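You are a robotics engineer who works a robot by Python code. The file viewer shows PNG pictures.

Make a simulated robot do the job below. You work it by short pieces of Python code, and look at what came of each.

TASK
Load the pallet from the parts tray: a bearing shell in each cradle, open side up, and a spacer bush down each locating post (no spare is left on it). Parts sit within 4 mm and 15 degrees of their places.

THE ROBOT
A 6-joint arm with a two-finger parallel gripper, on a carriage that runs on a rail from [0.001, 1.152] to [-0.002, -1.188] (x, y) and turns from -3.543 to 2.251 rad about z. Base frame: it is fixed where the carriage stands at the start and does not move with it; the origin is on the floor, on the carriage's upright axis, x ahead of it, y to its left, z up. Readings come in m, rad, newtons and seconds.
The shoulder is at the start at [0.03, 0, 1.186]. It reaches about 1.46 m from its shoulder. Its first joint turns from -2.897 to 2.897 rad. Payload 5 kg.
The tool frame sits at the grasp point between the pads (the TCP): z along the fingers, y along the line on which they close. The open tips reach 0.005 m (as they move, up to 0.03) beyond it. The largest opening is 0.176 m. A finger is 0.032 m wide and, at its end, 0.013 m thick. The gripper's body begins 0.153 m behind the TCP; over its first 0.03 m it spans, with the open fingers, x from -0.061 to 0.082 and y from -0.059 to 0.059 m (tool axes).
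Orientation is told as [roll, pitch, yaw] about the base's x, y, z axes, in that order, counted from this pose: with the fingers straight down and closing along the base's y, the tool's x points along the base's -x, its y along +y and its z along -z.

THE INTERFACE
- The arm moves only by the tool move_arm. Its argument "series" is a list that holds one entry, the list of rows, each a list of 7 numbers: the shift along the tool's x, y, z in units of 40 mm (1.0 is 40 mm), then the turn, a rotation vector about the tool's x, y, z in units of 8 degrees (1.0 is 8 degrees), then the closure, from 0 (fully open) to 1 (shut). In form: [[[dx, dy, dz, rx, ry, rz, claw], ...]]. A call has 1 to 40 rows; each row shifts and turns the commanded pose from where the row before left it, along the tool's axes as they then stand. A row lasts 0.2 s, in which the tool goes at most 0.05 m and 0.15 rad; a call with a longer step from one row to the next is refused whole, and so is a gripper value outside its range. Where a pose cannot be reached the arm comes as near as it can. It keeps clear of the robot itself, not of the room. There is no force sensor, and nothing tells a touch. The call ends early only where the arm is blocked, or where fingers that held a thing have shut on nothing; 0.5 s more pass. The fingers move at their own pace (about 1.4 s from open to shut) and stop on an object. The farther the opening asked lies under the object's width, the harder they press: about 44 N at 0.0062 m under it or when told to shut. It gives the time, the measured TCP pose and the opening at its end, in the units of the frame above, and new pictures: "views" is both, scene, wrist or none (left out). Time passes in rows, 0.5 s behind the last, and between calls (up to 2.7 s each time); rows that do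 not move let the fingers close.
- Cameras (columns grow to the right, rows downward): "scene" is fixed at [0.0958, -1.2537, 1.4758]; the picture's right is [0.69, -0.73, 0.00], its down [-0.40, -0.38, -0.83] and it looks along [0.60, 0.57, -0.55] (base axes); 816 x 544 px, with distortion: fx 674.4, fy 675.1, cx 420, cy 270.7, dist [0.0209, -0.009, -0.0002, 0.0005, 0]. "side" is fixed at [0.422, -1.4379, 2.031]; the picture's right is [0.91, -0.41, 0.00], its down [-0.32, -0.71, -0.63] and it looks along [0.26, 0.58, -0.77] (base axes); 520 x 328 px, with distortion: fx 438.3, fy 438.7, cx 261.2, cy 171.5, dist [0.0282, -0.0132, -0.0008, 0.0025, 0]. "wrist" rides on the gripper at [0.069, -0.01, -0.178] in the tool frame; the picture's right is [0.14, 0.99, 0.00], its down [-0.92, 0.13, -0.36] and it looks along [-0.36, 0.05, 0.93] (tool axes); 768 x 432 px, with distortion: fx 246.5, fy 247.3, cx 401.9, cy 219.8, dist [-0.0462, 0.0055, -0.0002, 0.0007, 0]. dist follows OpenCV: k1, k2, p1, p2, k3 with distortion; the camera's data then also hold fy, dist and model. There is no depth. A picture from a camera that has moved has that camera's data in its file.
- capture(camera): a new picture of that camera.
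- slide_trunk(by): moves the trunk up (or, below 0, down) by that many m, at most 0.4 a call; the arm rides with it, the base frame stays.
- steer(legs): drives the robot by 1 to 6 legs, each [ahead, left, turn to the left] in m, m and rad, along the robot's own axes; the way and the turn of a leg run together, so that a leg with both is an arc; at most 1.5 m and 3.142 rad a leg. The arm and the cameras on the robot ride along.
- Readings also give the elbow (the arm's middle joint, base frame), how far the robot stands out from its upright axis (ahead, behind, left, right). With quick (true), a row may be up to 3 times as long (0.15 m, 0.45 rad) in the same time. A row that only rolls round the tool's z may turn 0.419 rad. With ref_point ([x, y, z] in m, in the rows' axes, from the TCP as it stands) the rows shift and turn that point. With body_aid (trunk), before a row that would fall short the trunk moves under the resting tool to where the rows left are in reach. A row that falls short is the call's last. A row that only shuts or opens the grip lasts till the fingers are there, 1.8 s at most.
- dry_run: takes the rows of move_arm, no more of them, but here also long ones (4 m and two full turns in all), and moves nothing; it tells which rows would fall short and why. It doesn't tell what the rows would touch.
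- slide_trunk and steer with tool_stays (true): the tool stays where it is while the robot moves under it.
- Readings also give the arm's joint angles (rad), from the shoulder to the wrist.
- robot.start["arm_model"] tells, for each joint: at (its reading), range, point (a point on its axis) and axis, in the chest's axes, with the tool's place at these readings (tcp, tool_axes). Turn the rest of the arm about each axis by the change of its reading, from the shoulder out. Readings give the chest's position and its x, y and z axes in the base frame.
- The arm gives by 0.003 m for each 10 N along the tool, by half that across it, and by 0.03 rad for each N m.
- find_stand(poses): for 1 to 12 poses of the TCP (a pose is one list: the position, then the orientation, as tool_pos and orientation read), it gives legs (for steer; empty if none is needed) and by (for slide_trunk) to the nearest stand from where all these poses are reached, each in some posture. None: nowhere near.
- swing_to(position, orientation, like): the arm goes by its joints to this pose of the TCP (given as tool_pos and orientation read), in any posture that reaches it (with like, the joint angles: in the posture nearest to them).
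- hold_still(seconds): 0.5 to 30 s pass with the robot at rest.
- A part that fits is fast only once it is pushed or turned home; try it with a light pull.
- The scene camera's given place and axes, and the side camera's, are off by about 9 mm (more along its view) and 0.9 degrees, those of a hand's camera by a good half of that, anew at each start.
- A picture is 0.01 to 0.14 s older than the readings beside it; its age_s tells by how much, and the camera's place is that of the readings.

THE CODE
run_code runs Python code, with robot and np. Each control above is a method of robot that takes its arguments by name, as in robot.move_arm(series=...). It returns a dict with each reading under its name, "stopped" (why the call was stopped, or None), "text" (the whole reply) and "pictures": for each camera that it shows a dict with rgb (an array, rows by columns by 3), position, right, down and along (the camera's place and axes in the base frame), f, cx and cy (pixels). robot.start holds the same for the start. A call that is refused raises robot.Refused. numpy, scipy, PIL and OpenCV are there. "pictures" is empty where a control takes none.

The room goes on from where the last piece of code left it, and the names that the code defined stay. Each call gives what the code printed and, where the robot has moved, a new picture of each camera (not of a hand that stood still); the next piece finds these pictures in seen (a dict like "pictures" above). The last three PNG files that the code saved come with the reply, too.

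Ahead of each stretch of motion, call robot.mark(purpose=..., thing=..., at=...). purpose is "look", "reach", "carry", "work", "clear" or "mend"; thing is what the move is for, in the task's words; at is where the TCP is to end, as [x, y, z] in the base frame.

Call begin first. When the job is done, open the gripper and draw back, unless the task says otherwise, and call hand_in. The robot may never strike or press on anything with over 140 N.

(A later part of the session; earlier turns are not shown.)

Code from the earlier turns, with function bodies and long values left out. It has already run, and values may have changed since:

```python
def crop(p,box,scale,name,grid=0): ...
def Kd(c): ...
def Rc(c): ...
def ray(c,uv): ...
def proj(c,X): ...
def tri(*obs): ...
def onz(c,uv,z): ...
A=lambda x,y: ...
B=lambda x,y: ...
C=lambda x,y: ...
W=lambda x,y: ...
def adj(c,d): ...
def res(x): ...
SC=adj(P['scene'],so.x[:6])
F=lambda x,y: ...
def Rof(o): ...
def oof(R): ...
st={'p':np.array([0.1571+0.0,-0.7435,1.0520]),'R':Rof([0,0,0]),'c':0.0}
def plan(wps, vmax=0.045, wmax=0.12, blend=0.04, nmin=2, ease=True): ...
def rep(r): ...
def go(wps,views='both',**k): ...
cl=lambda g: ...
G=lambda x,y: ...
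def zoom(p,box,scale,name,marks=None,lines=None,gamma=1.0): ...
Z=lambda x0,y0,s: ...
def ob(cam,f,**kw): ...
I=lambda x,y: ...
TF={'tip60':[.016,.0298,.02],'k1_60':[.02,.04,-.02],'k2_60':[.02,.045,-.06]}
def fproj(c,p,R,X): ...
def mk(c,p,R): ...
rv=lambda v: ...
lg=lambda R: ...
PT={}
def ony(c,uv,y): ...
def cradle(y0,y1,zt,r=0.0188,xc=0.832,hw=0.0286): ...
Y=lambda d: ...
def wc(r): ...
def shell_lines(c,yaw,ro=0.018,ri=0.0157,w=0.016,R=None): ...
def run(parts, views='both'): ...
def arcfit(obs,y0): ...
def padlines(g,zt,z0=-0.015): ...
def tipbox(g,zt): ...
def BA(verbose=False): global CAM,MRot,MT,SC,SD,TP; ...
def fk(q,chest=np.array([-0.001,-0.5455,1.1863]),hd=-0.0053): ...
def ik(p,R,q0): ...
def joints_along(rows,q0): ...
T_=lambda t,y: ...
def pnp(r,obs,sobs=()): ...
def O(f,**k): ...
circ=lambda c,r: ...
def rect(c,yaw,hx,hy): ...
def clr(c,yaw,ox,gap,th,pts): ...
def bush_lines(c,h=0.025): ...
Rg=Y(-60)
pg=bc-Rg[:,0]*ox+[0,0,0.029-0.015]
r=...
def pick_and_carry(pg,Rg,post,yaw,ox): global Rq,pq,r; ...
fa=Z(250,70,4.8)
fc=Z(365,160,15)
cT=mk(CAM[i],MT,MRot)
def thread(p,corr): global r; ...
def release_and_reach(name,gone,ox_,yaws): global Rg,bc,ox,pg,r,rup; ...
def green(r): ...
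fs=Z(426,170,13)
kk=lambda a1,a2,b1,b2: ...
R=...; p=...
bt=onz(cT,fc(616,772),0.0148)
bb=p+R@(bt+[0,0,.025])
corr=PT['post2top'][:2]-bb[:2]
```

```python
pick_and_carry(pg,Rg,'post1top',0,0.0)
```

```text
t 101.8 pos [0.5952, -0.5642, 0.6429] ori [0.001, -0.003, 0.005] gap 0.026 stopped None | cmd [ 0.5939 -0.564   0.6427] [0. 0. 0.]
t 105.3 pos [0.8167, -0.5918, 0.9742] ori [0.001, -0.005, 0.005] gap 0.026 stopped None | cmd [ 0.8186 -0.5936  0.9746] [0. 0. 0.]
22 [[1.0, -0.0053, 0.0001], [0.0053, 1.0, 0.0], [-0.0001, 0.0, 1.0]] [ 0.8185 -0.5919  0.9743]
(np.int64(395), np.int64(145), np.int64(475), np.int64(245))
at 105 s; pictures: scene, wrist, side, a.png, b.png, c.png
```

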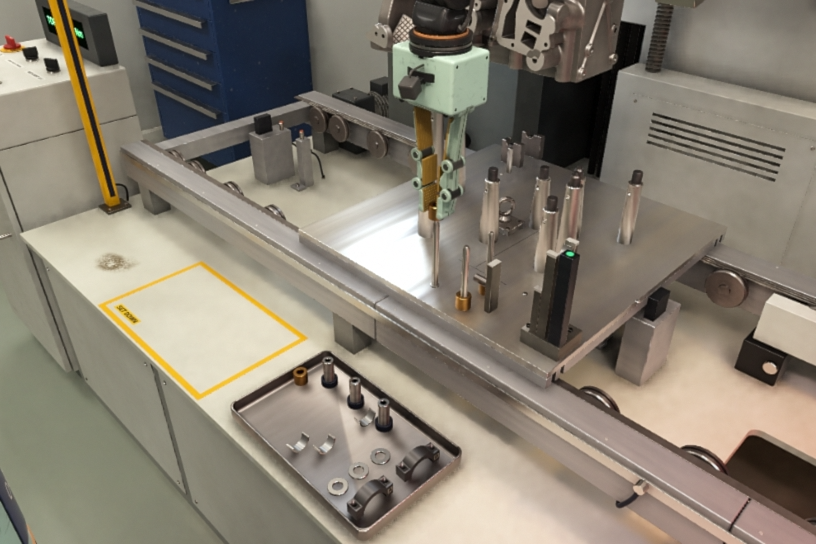

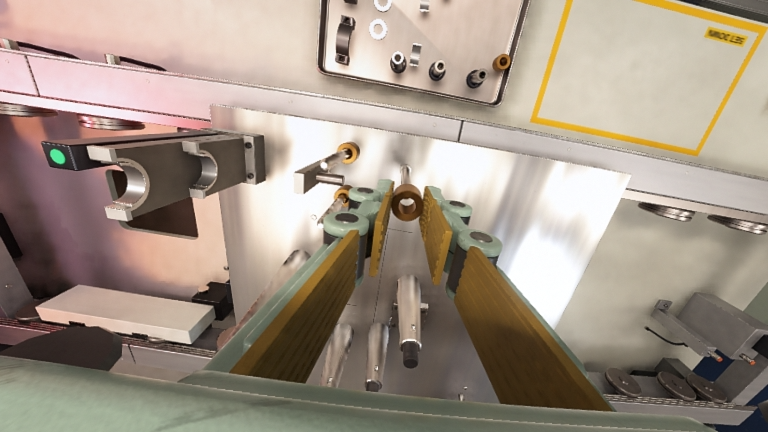

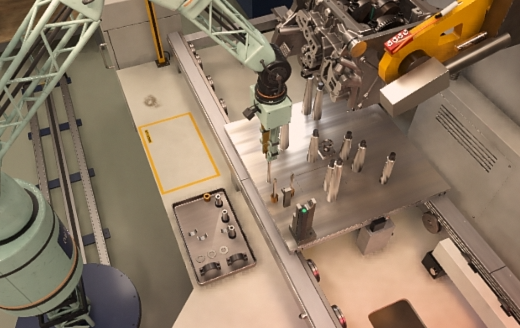

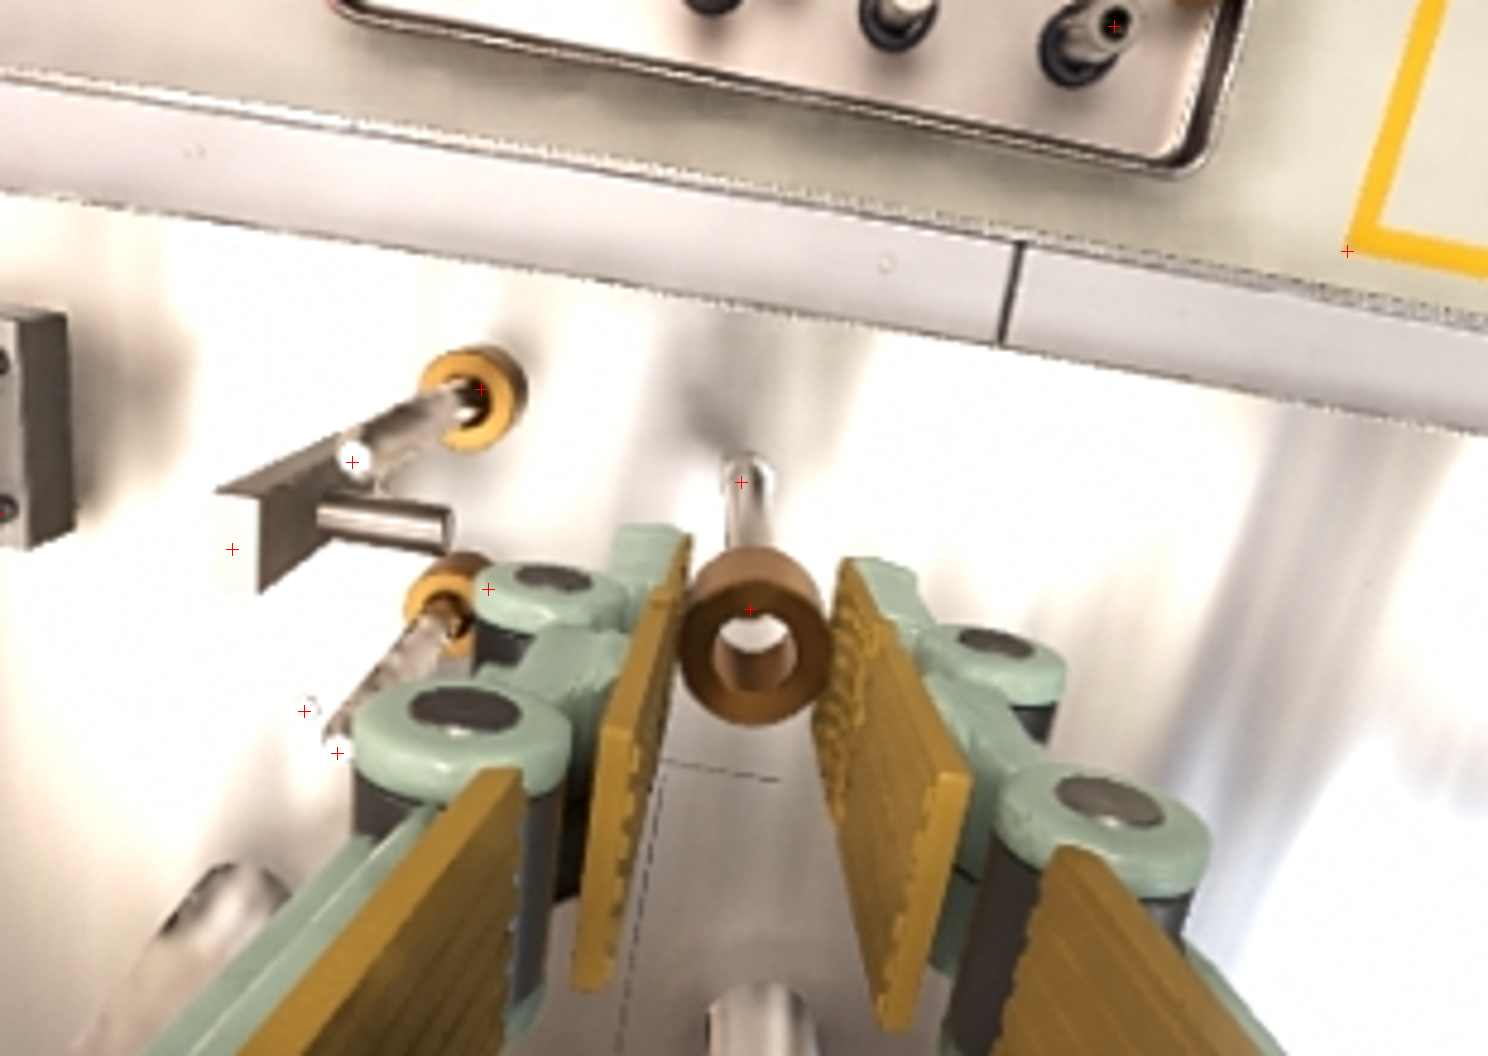

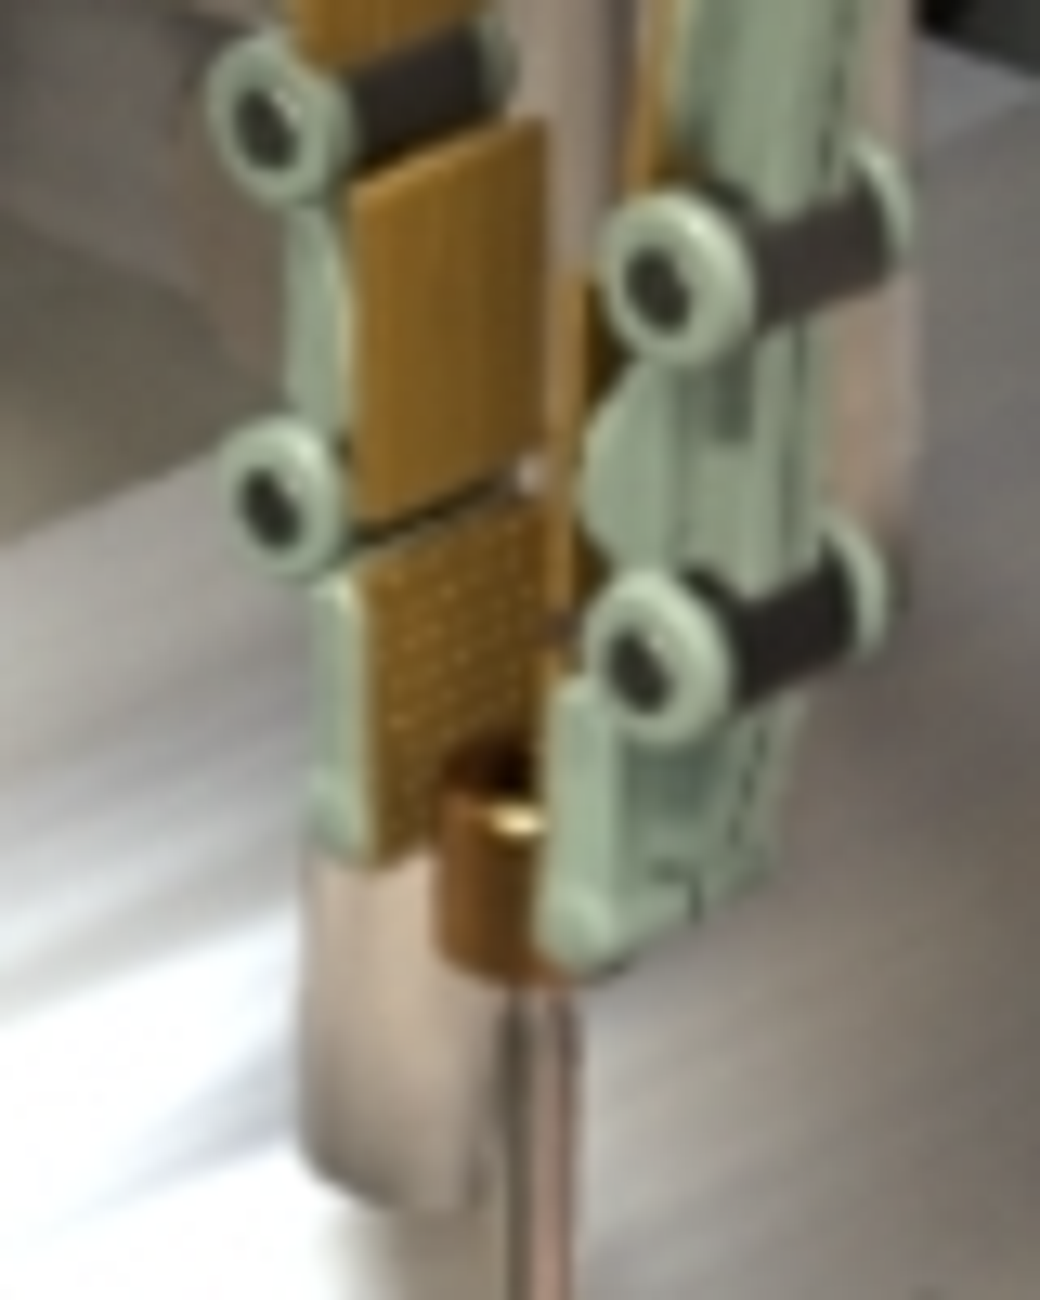

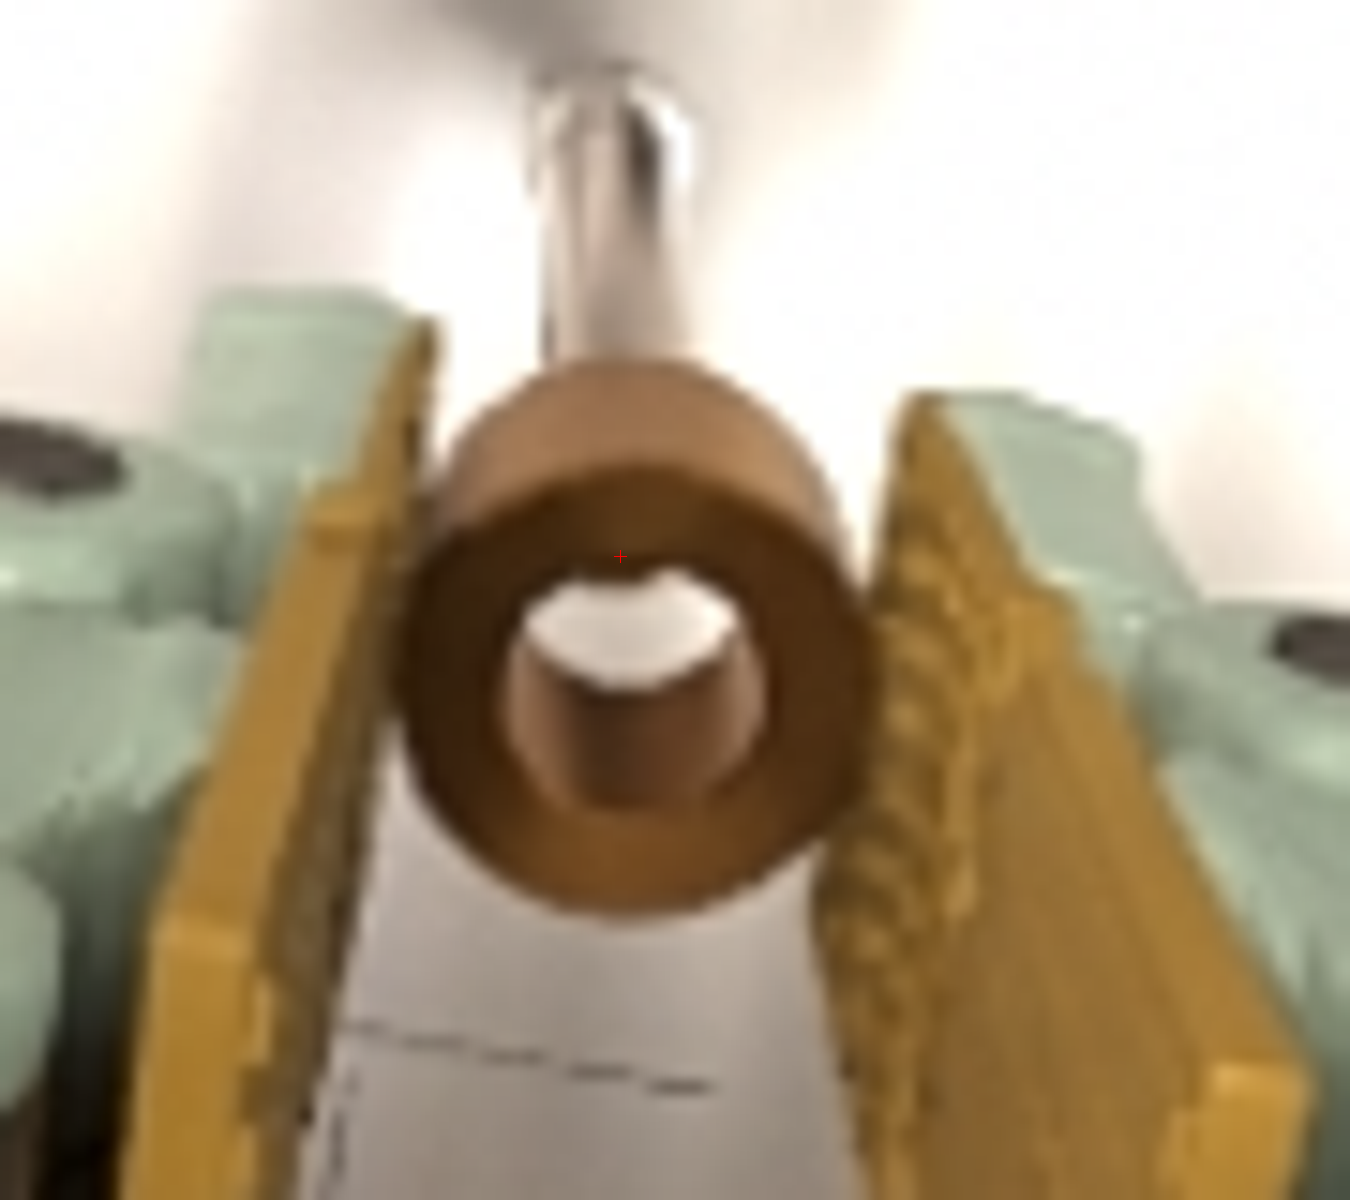

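```python
fa=Z(250,70,4.8); fc=Z(365,160,15); fs=Z(395,145,13)
p,R,c=pnp(r,{**O(fa,post2top=(354,460),pin1=(1116,22),dimple=(306,709)),'green':green(r)},kk((269,508),(637,667),(262,128),(657,290)))
bt=onz(cT,fc(634,693),0.0148); bb=p+R@(bt+[0,0,.025]); corr=PT['post1top'][:2]-bb[:2]
print(p,bt,bb,corr)
print(st)
```

```text
green px 169 3.8706909616643457
pnp [ 0.8174 -0.592   0.9746] [ 0.0001 -0.006   0.0054] max px 0.41221489830145686
[ 0.8174 -0.592   0.9746] [ 0.0003 -0.      0.0148] [ 0.8173 -0.5921  0.9348] [0.001  0.0001]
{'p': array([ 0.8186, -0.5936,  0.9746]), 'R': array([[-1.,  0.,  0.],
       [ 0.,  1.,  0.],
       [ 0.,  0., -1.]]), 'c': 0.8806818181818181}
at 105 s; pictures: none, as the robot has not moved
```

```python
robot.mark(purpose='carry',thing='spacer bush down the third locating post',at=[0.8183,-0.592,0.8432])
thread(p,corr)
```

```text
t 106.5 pos [0.82, -0.5924, 0.9424] ori [0.001, -0.003, 0.005] gap 0.026 stopped None | cmd [ 0.8195 -0.5935  0.9446] [0. 0. 0.]
[[1.0, -0.0053, 0.0], [0.0053, 1.0, 0.0], [0.0, 0.0, 1.0]]
t 108.5 pos [0.8189, -0.5912, 0.8429] ori [0.001, -0.001, 0.005] gap 0.026 stopped None | cmd [ 0.8195 -0.5935  0.8433] [0. 0. 0.]
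[[1.0, -0.0052, 0.0], [0.0052, 1.0, 0.0], [0.0, 0.0, 1.0]] [ 0.8206 -0.5902  0.8443]
at 108 s; pictures: scene, wrist, side, b.png, a.png
```

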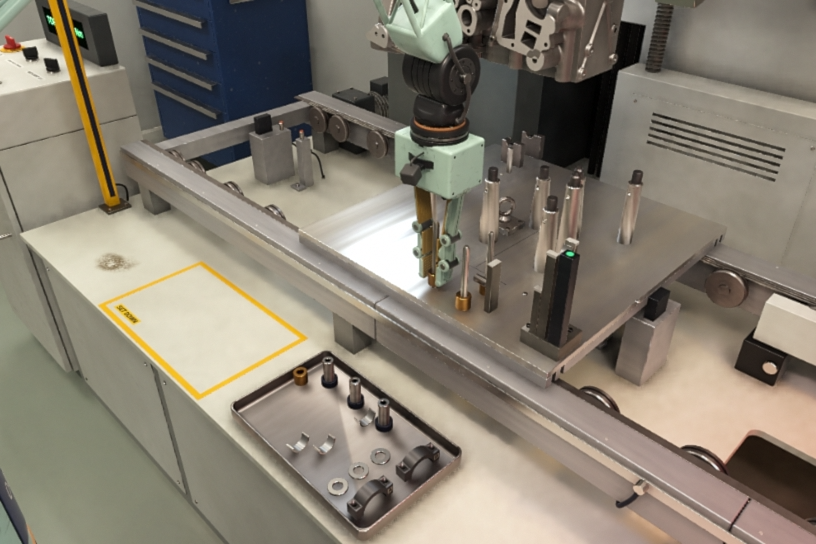

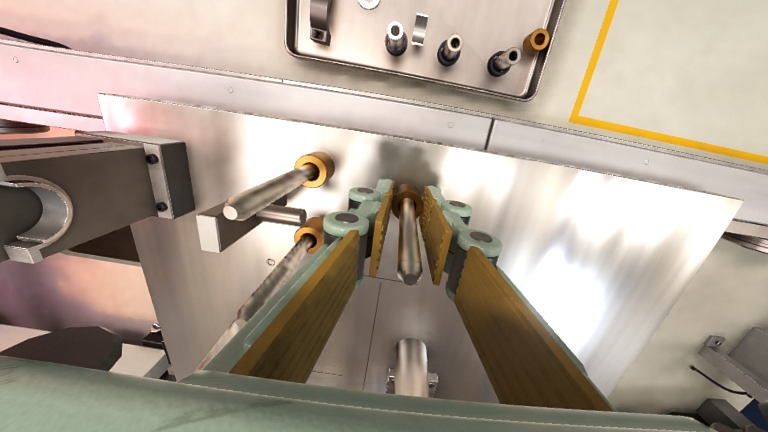

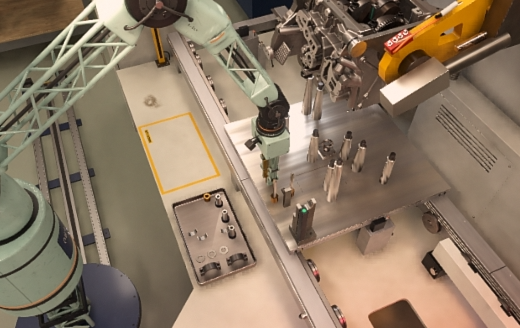

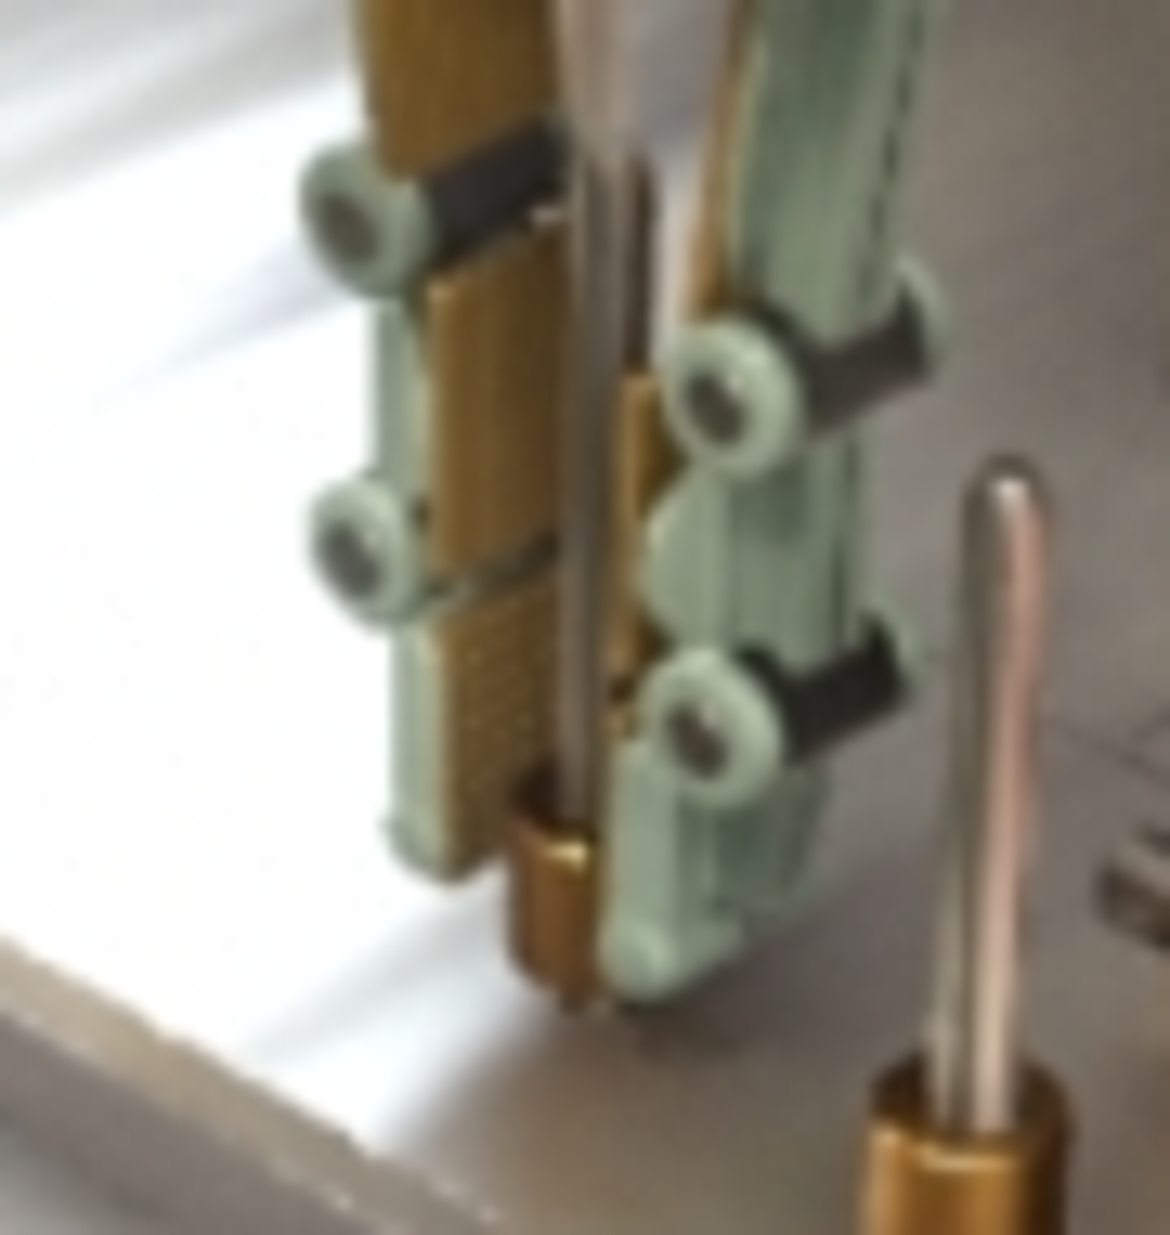

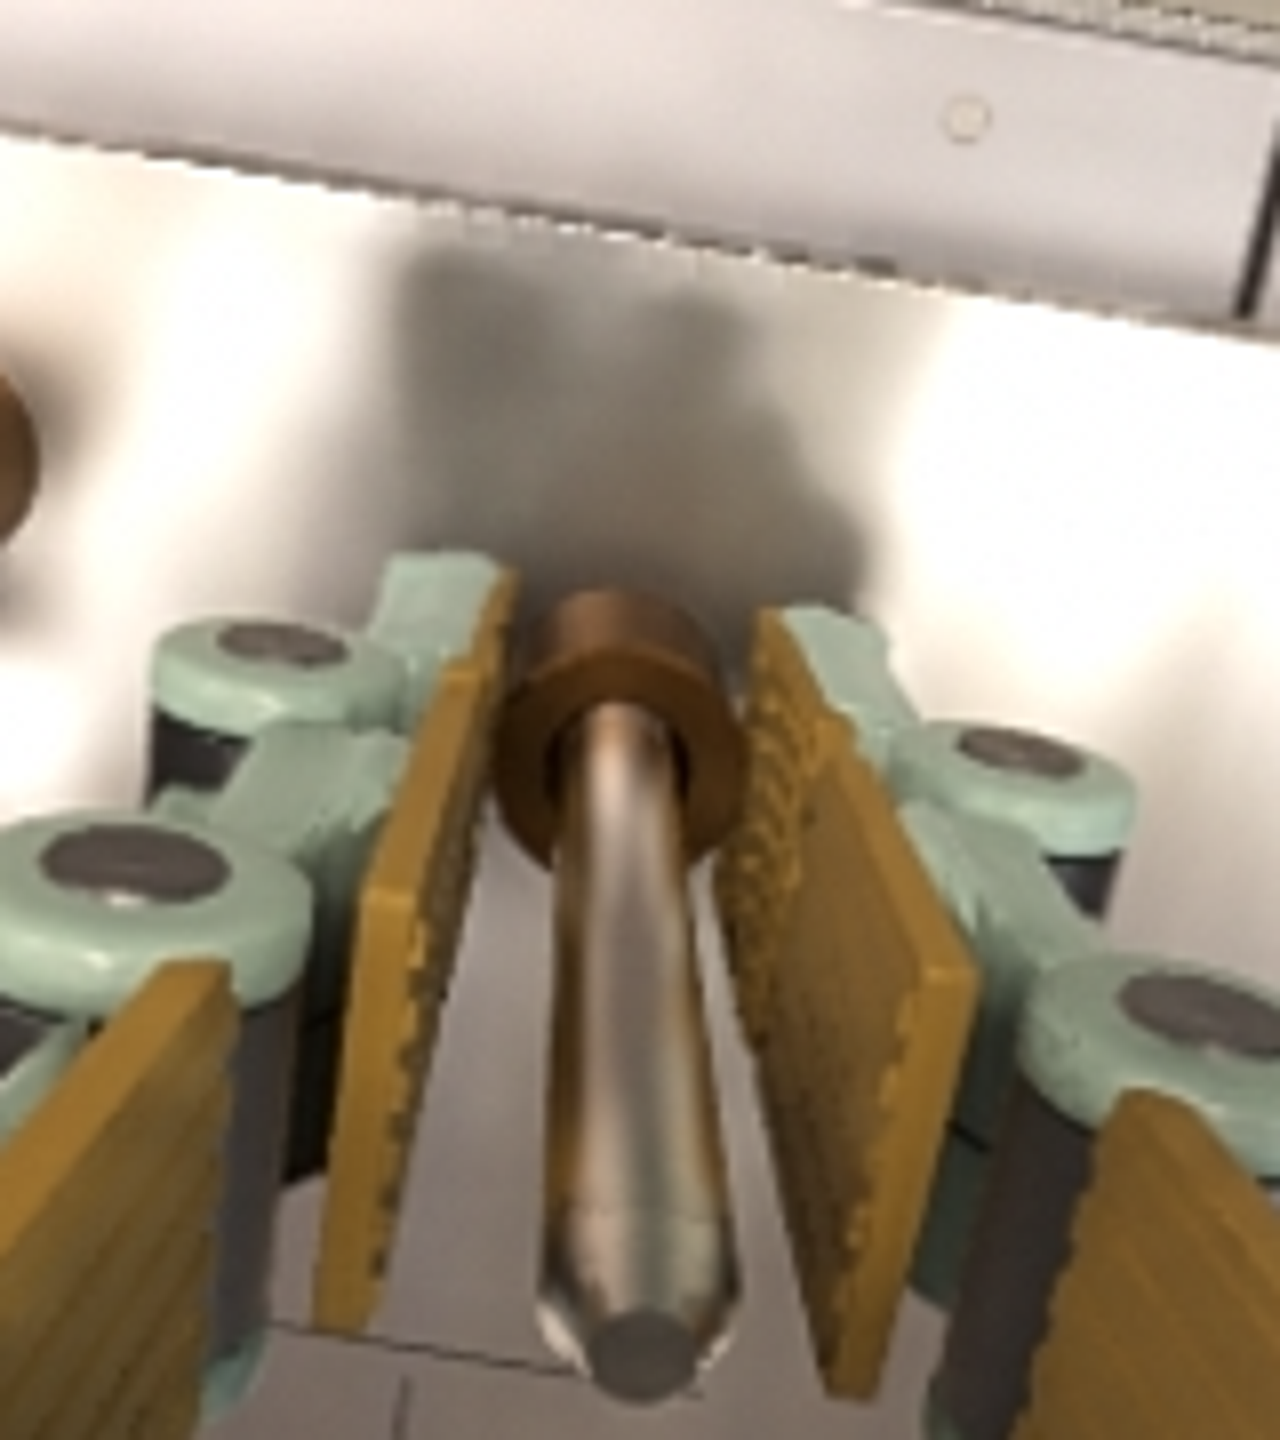

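```python
release_and_reach(None,[],0,[])
zoom(rup['pictures']['scene'],(400,170,660,380),5,'a.png')
zoom(rup['pictures']['wrist'],(0,0,768,432),2,'b.png')
```

```text
t 109.0 pos [0.8191, -0.5912, 0.8429] ori [0.001, -0.001, 0.005] gap 0.04 stopped None | cmd [ 0.8195 -0.5935  0.8433] [0. 0. 0.]
t 110.5 pos [0.8194, -0.5915, 0.9754] ori [0.001, -0.003, 0.005] gap 0.04 stopped None | cmd [ 0.8195 -0.5935  0.975 ] [0. 0. 0.]
at 110 s; pictures: scene, wrist, side, c.png, a.png, b.png
```

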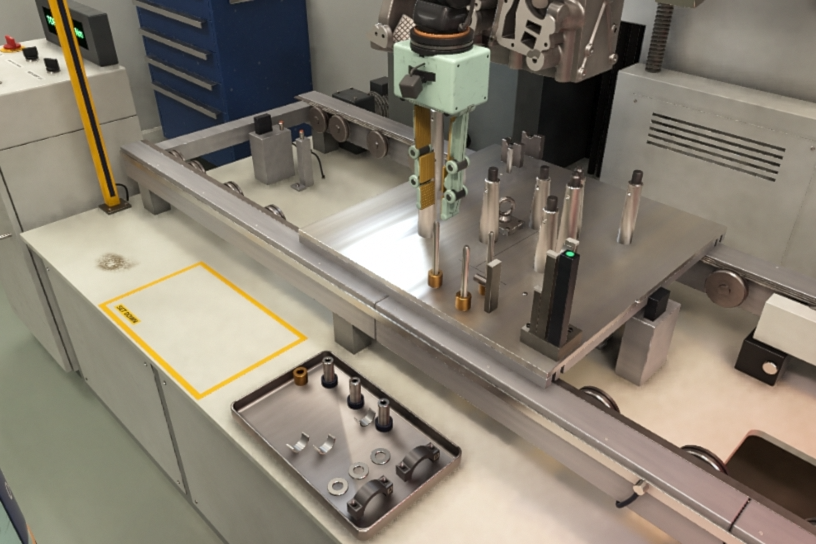

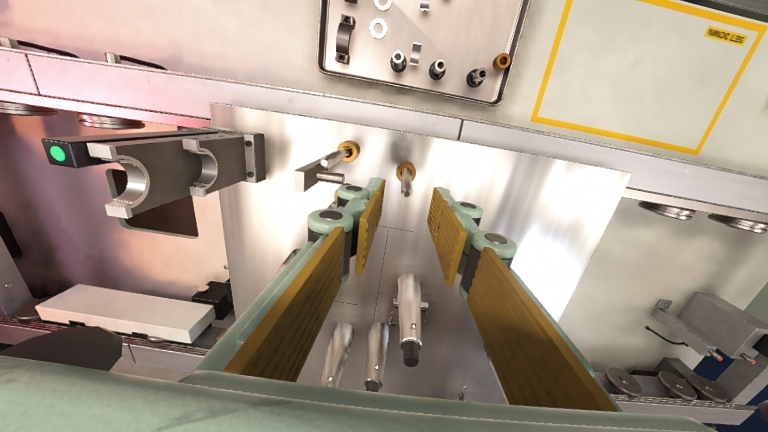

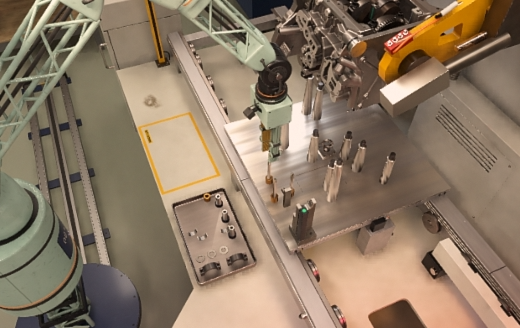

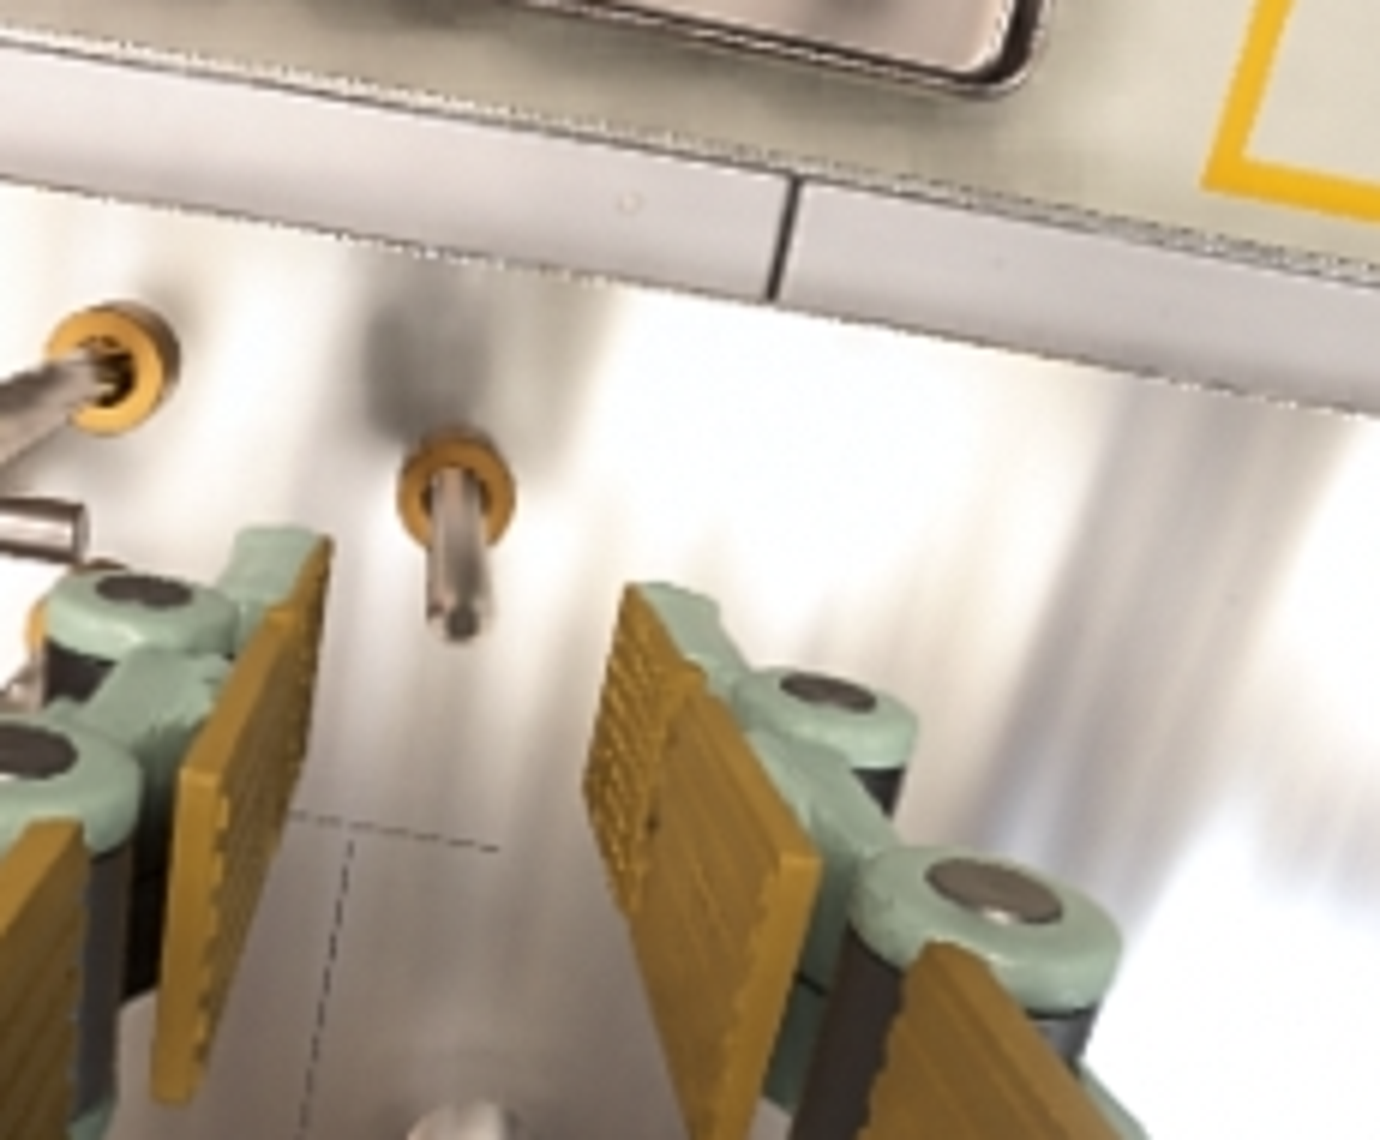

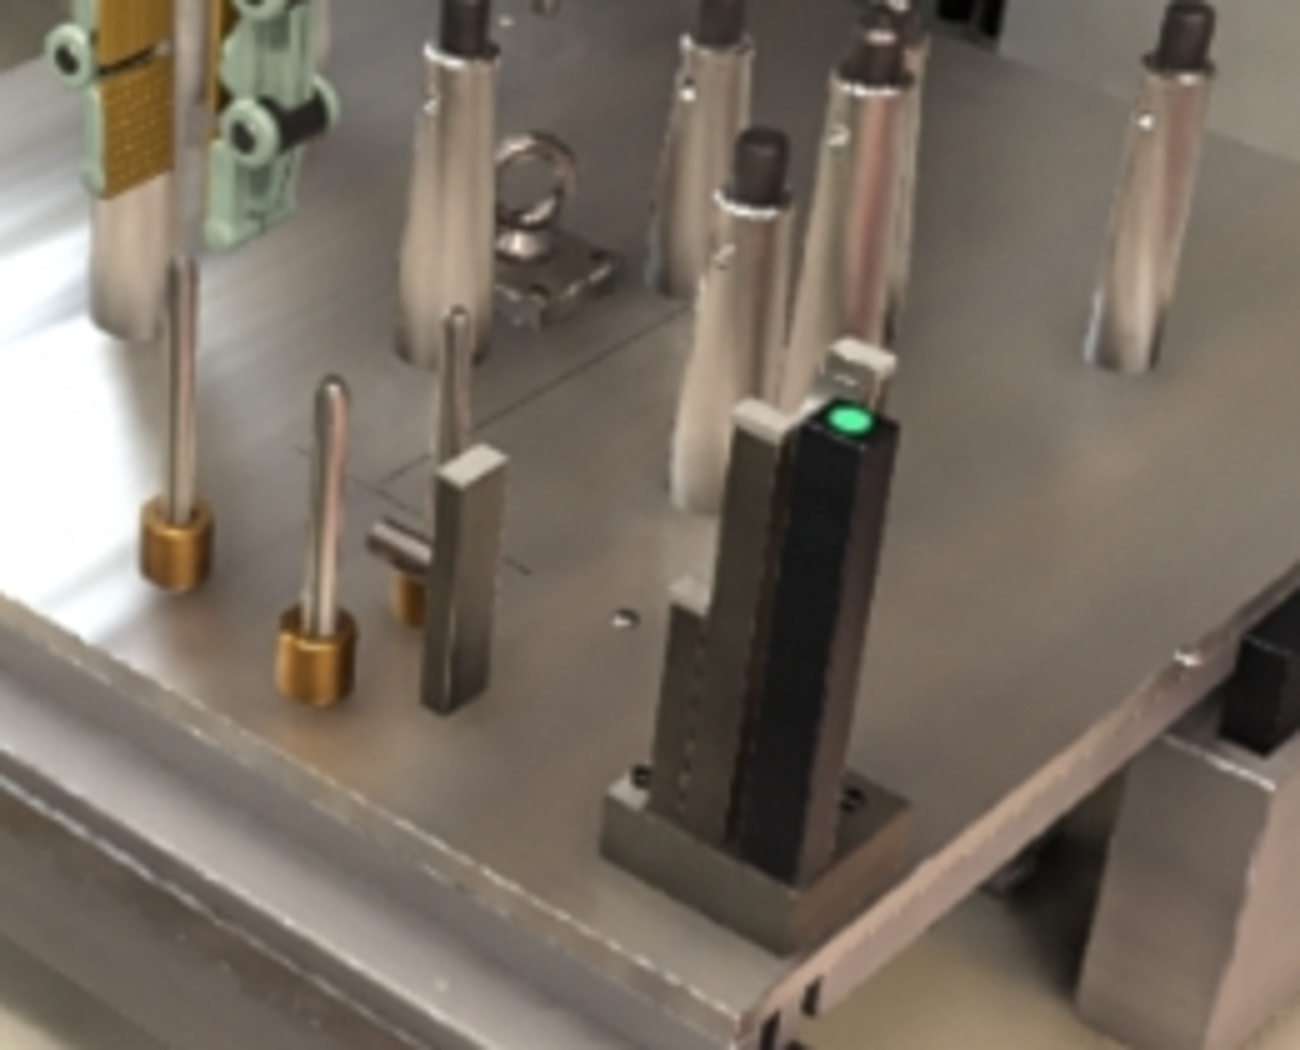

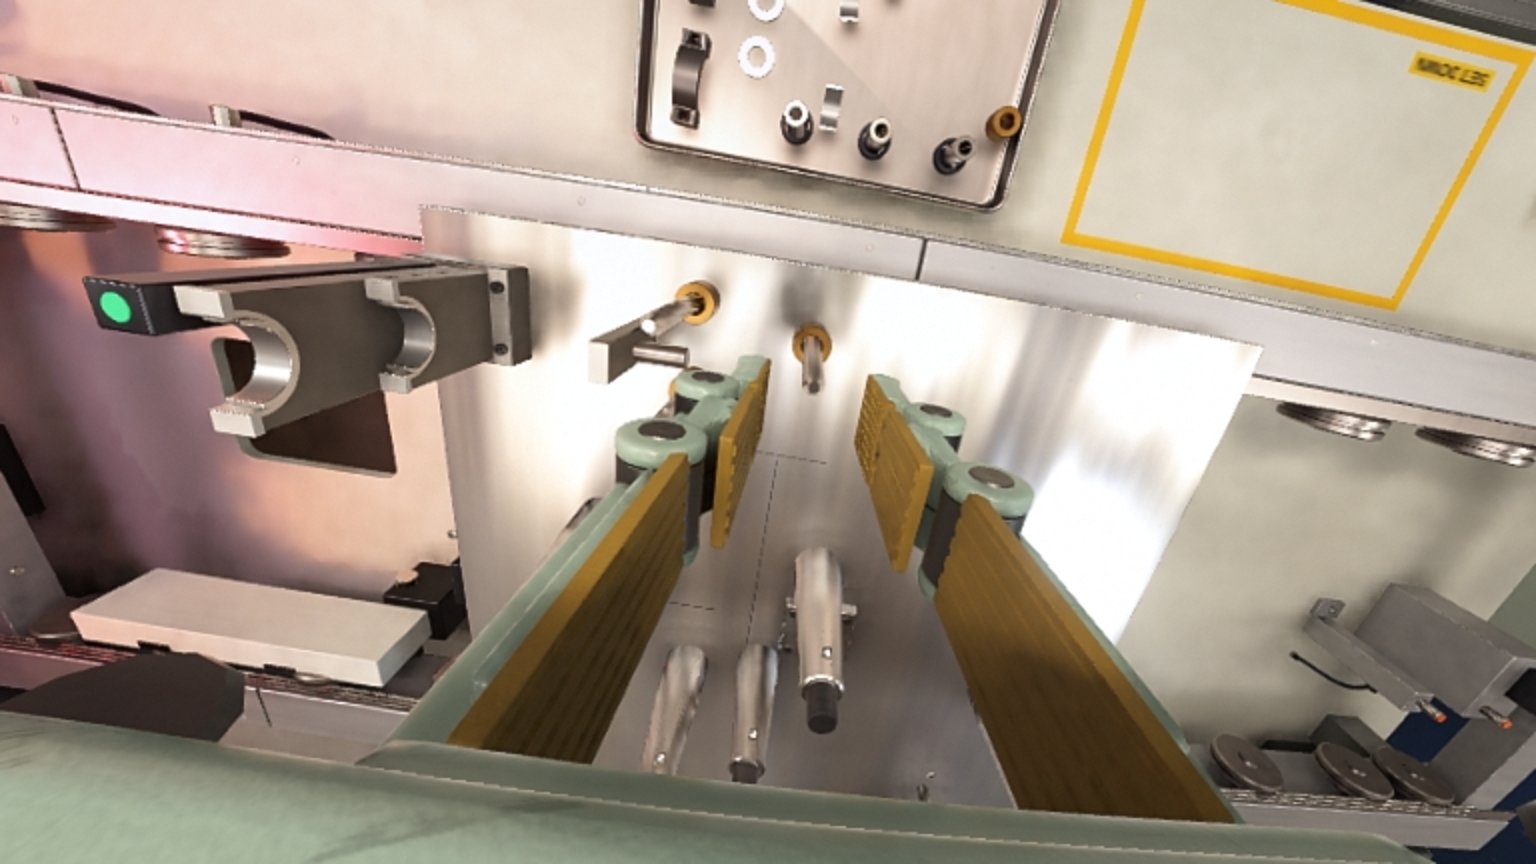

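```python
print({k:np.round(v,4).tolist() for k,v in PT.items()})
sc=seen['scene']
L=[]
for k in ('post1top','post2top','post3top'):
    if k in PT: L+=[proj(SC,l) for l in bush_lines(np.r_[PT[k][:2],0.827])]
zoom(sc,(415,250,505,320),14,'a.png',lines=L)
zoom(seen['wrist'],(30,110,280,240),6,'b.png')
zoom(sc,(480,115,570,185),12,'c.png')
```

```text
{'bush1': [0.624, -0.4401, 0.628], 'bush2': [0.5991, -0.5121, 0.628], 'bush3': [0.5944, -0.563, 0.6279], 'bush4': [0.5799, -0.6305, 0.6278], 'w1': [0.6046, -0.6764, 0.6075], 'w2': [0.5598, -0.6738, 0.6077], 'w3': [0.5162, -0.674, 0.6075], 'pin1': [0.6583, -0.4813, 0.6602], 'pin3': [0.6555, -0.6311, 0.6601], 'post1top': [0.8183, -0.592, 0.9281], 'post1bot': [0.8173, -0.5936, 0.8035], 'post2top': [0.8032, -0.671, 0.9217], 'post2bot': [0.8029, -0.6709, 0.8016], 'post3top': [0.864, -0.6718, 0.9219], 'green': [0.8119, -0.8476, 0.9808], 'blk': [0.8328, -0.7058, 0.8916], 'palletcorner': [0.7713, -0.8646, 0.8012], 'tall1': [1.1872, -0.7473, 0.9474], 'tall2': [1.0075, -0.5564, 0.949], 'tall3': [0.9404, -0.4575, 0.9789], 'tall4': [1.1184, -0.5938, 0.929], 'y1': [0.7137, -0.3437, 0.6012], 'y2': [0.466, -0.3477, 0.6081], 'hA': [0.8081, -0.8233, 0.9735], 'hB': [0.8553, -0.8234, 0.9735], 'bolt': [0.8118, -0.7959, 0.8289], 'dimple': [0.9098, -0.7191, 0.8009], 'bolt2': [0.8489, -0.8475, 0.8276], 'D0': [0.5314, -0.464, 0.6219], 'D1': [0.5617, -0.4791, 0.6218], 'C0': [0.5114, -0.5062, 0.6204], 'C1': [0.545, -0.5089, 0.621], 'B0': [0.5058, -0.5673, 0.6221], 'B1': [0.5391, -0.5649, 0.6219], 'pin2': [0.657, -0.5565, 0.6601], 'post3bot': [0.8677, -0.6677, 0.7801], 'hc': [0.8129, -0.8148, 0.9734], 'hd': [0.8131, -0.8318, 0.9737], 'hf': [0.8506, -0.8148, 0.9736], 'he': [0.8507, -0.8319, 0.9736], 'hh': [0.8603, -0.8321, 0.9735], 'bolt3': [0.8514, -0.796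, 0.8292], 'lb': [0.8032, -0.802, 0.9073], 'lc': [0.8128, -0.8016, 0.9074], 'la': [0.8041, -0.8154, 0.9073], 'ld': [0.8129, -0.8152, 0.9074], 'lf': [0.8507, -0.8017, 0.9072], 'lg': [0.8597, -0.8018, 0.9072], 'le': [0.8508, -0.8153, 0.9074], 'lh': [0.8596, -0.8154, 0.9075], 'hb': [0.8032, -0.8147, 0.9735], 'hg': [0.86, -0.815, 0.9735], 'F0': [0.8099, -0.7743, 0.815], 'F1': [0.8427, -0.768, 0.8158]}
at 110 s; pictures: a.png, b.png, c.png
```

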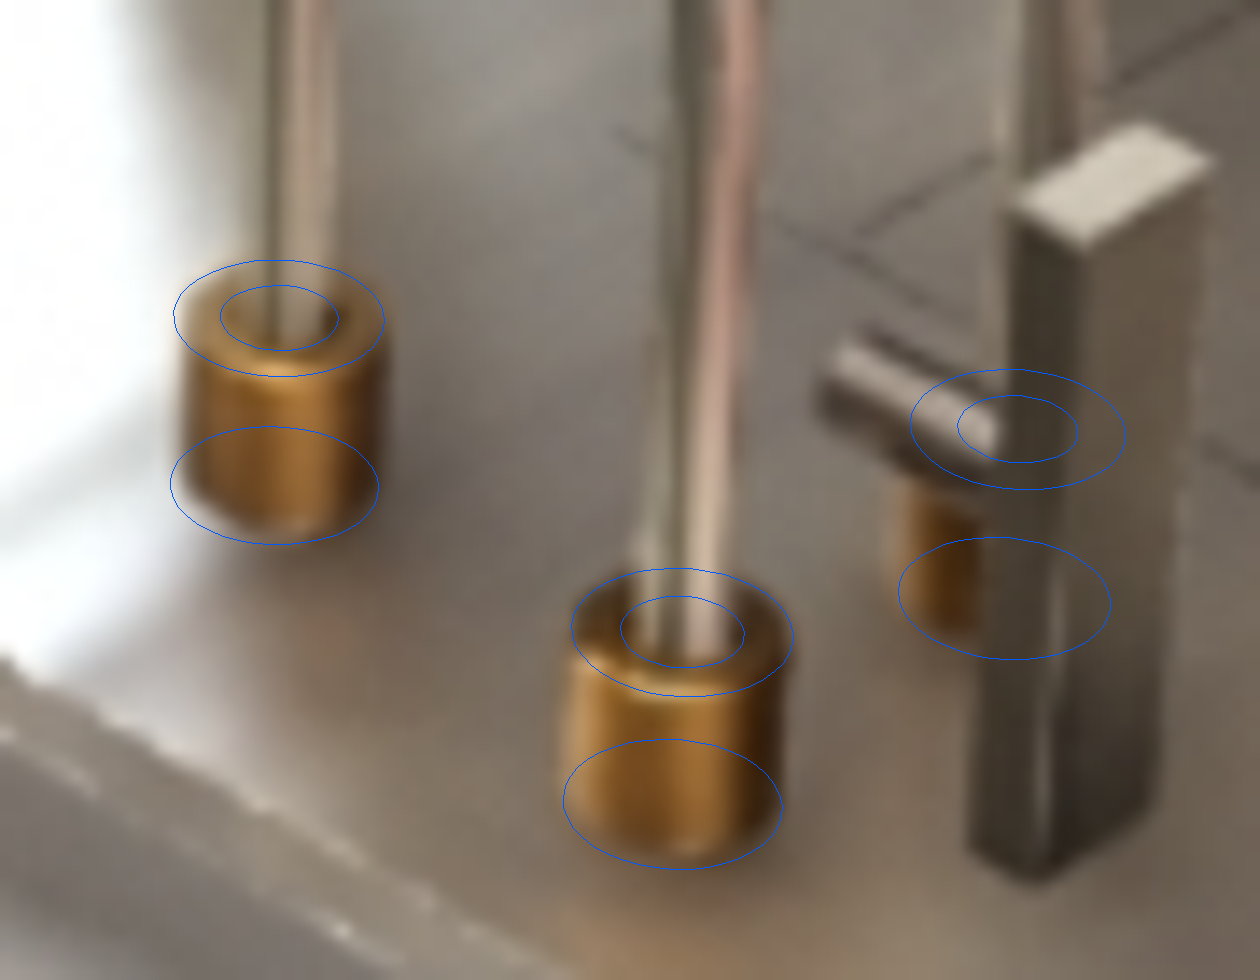

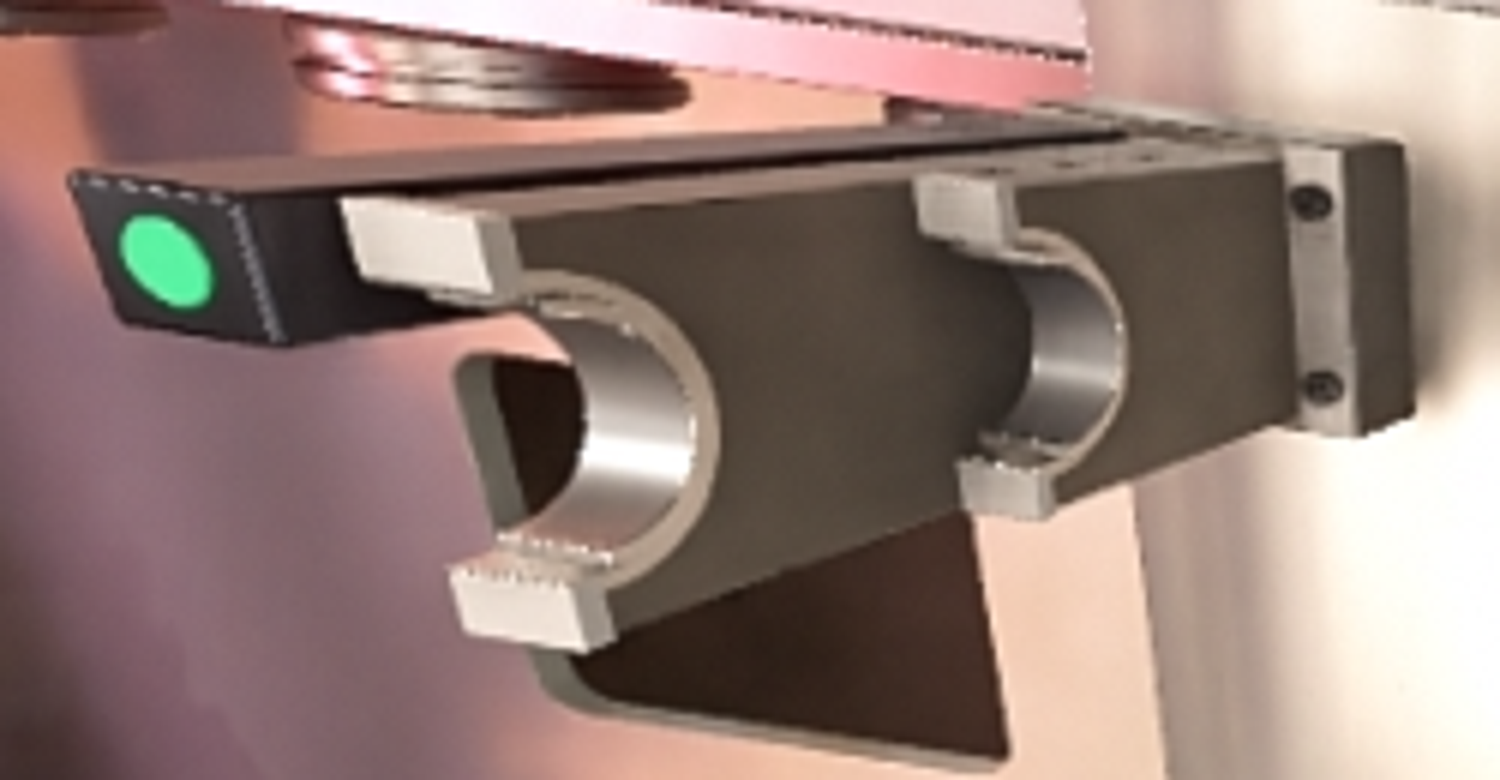

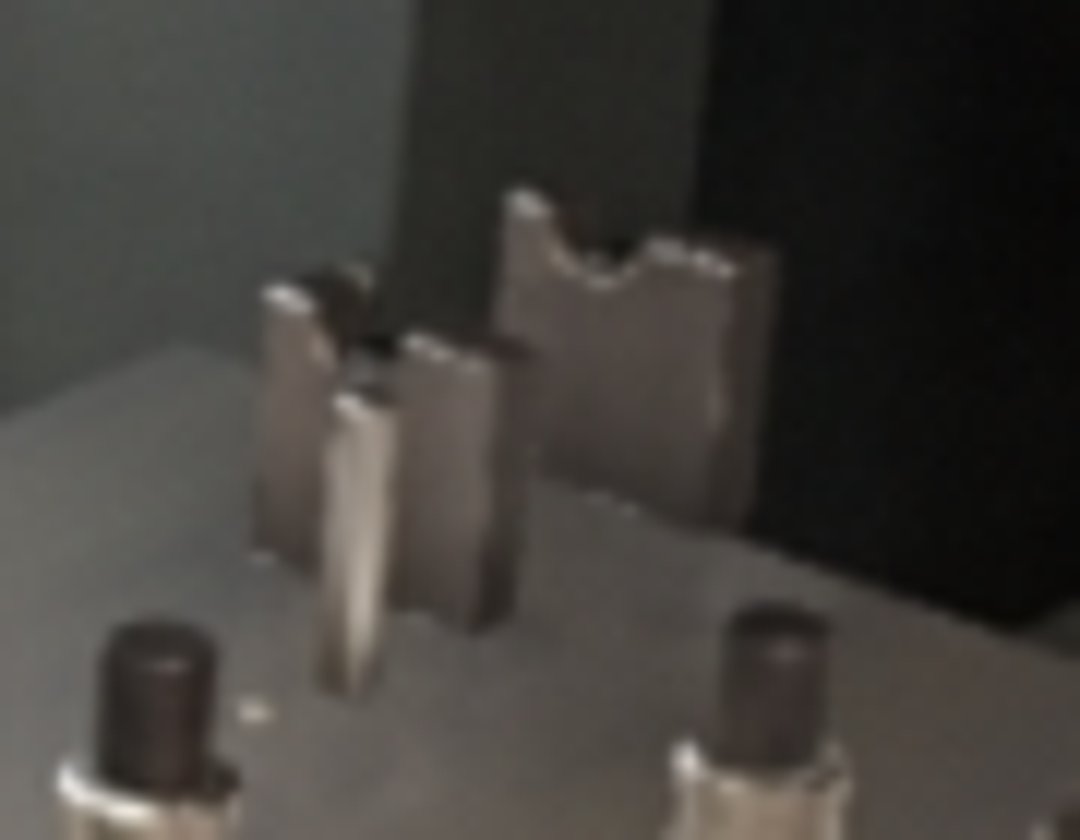

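```python
f=Z(480,115,12)
def onx(c,u,x):
    a=onz(c,u,0.8); b=onz(c,u,0.9); t=(x-a[0])/(b[0]-a[0]); return a+t*(b-a)
for nm,base,tops in (('near',[(255,550),(478,632),(515,612)],[(268,292),(312,305),(405,338),(490,368)]),('far',[(530,470),(712,535),(750,520)],[(508,198),(545,212),(600,282),(652,243),(738,272)])):
    B=[onz(SC,f(*u),0.8) for u in base]; print(nm,np.round(B,4))
    x=np.mean([B[0][0],B[1][0]])
    print(np.round([onx(SC,f(*u),x) for u in tops],4))
ims=[robot.capture(camera='scene')['pictures']['scene']['rgb'].astype(float) for i in range(6)]
pic=dict(seen['scene']); pic['rgb']=np.clip((np.mean(ims,0)/255)**0.7*255,0,255).astype(np.uint8)
zoom(pic,(440,100,740,280),5,'a.png')
zoom(robot.start['pictures']['side'] if 'side' in robot.start['pictures'] else seen['side'],(210,50,460,260),6,'b.png')
zoom(robot.start['pictures']['scene'],(290,90,740,400),3,'c.png')
```

```text
near [[ 1.3165 -0.3445  0.8   ]
 [ 1.3171 -0.3996  0.8   ]
 [ 1.3299 -0.399   0.8   ]]
[[ 1.3168 -0.3421  0.8539]
 [ 1.3168 -0.353   0.8544]
 [ 1.3168 -0.3758  0.8543]
 [ 1.3168 -0.3964  0.8543]]
far [[ 1.3877 -0.3593  0.8   ]
 [ 1.3879 -0.4046  0.8   ]
 [ 1.3994 -0.4056  0.8   ]]
[[ 1.3878 -0.3471  0.8549]
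 [ 1.3878 -0.3564  0.8546]
 [ 1.3878 -0.3713  0.8441]
 [ 1.3878 -0.3826  0.8556]
 [ 1.3878 -0.4034  0.8556]]
at 110 s; pictures: a.png, b.png, c.png
```

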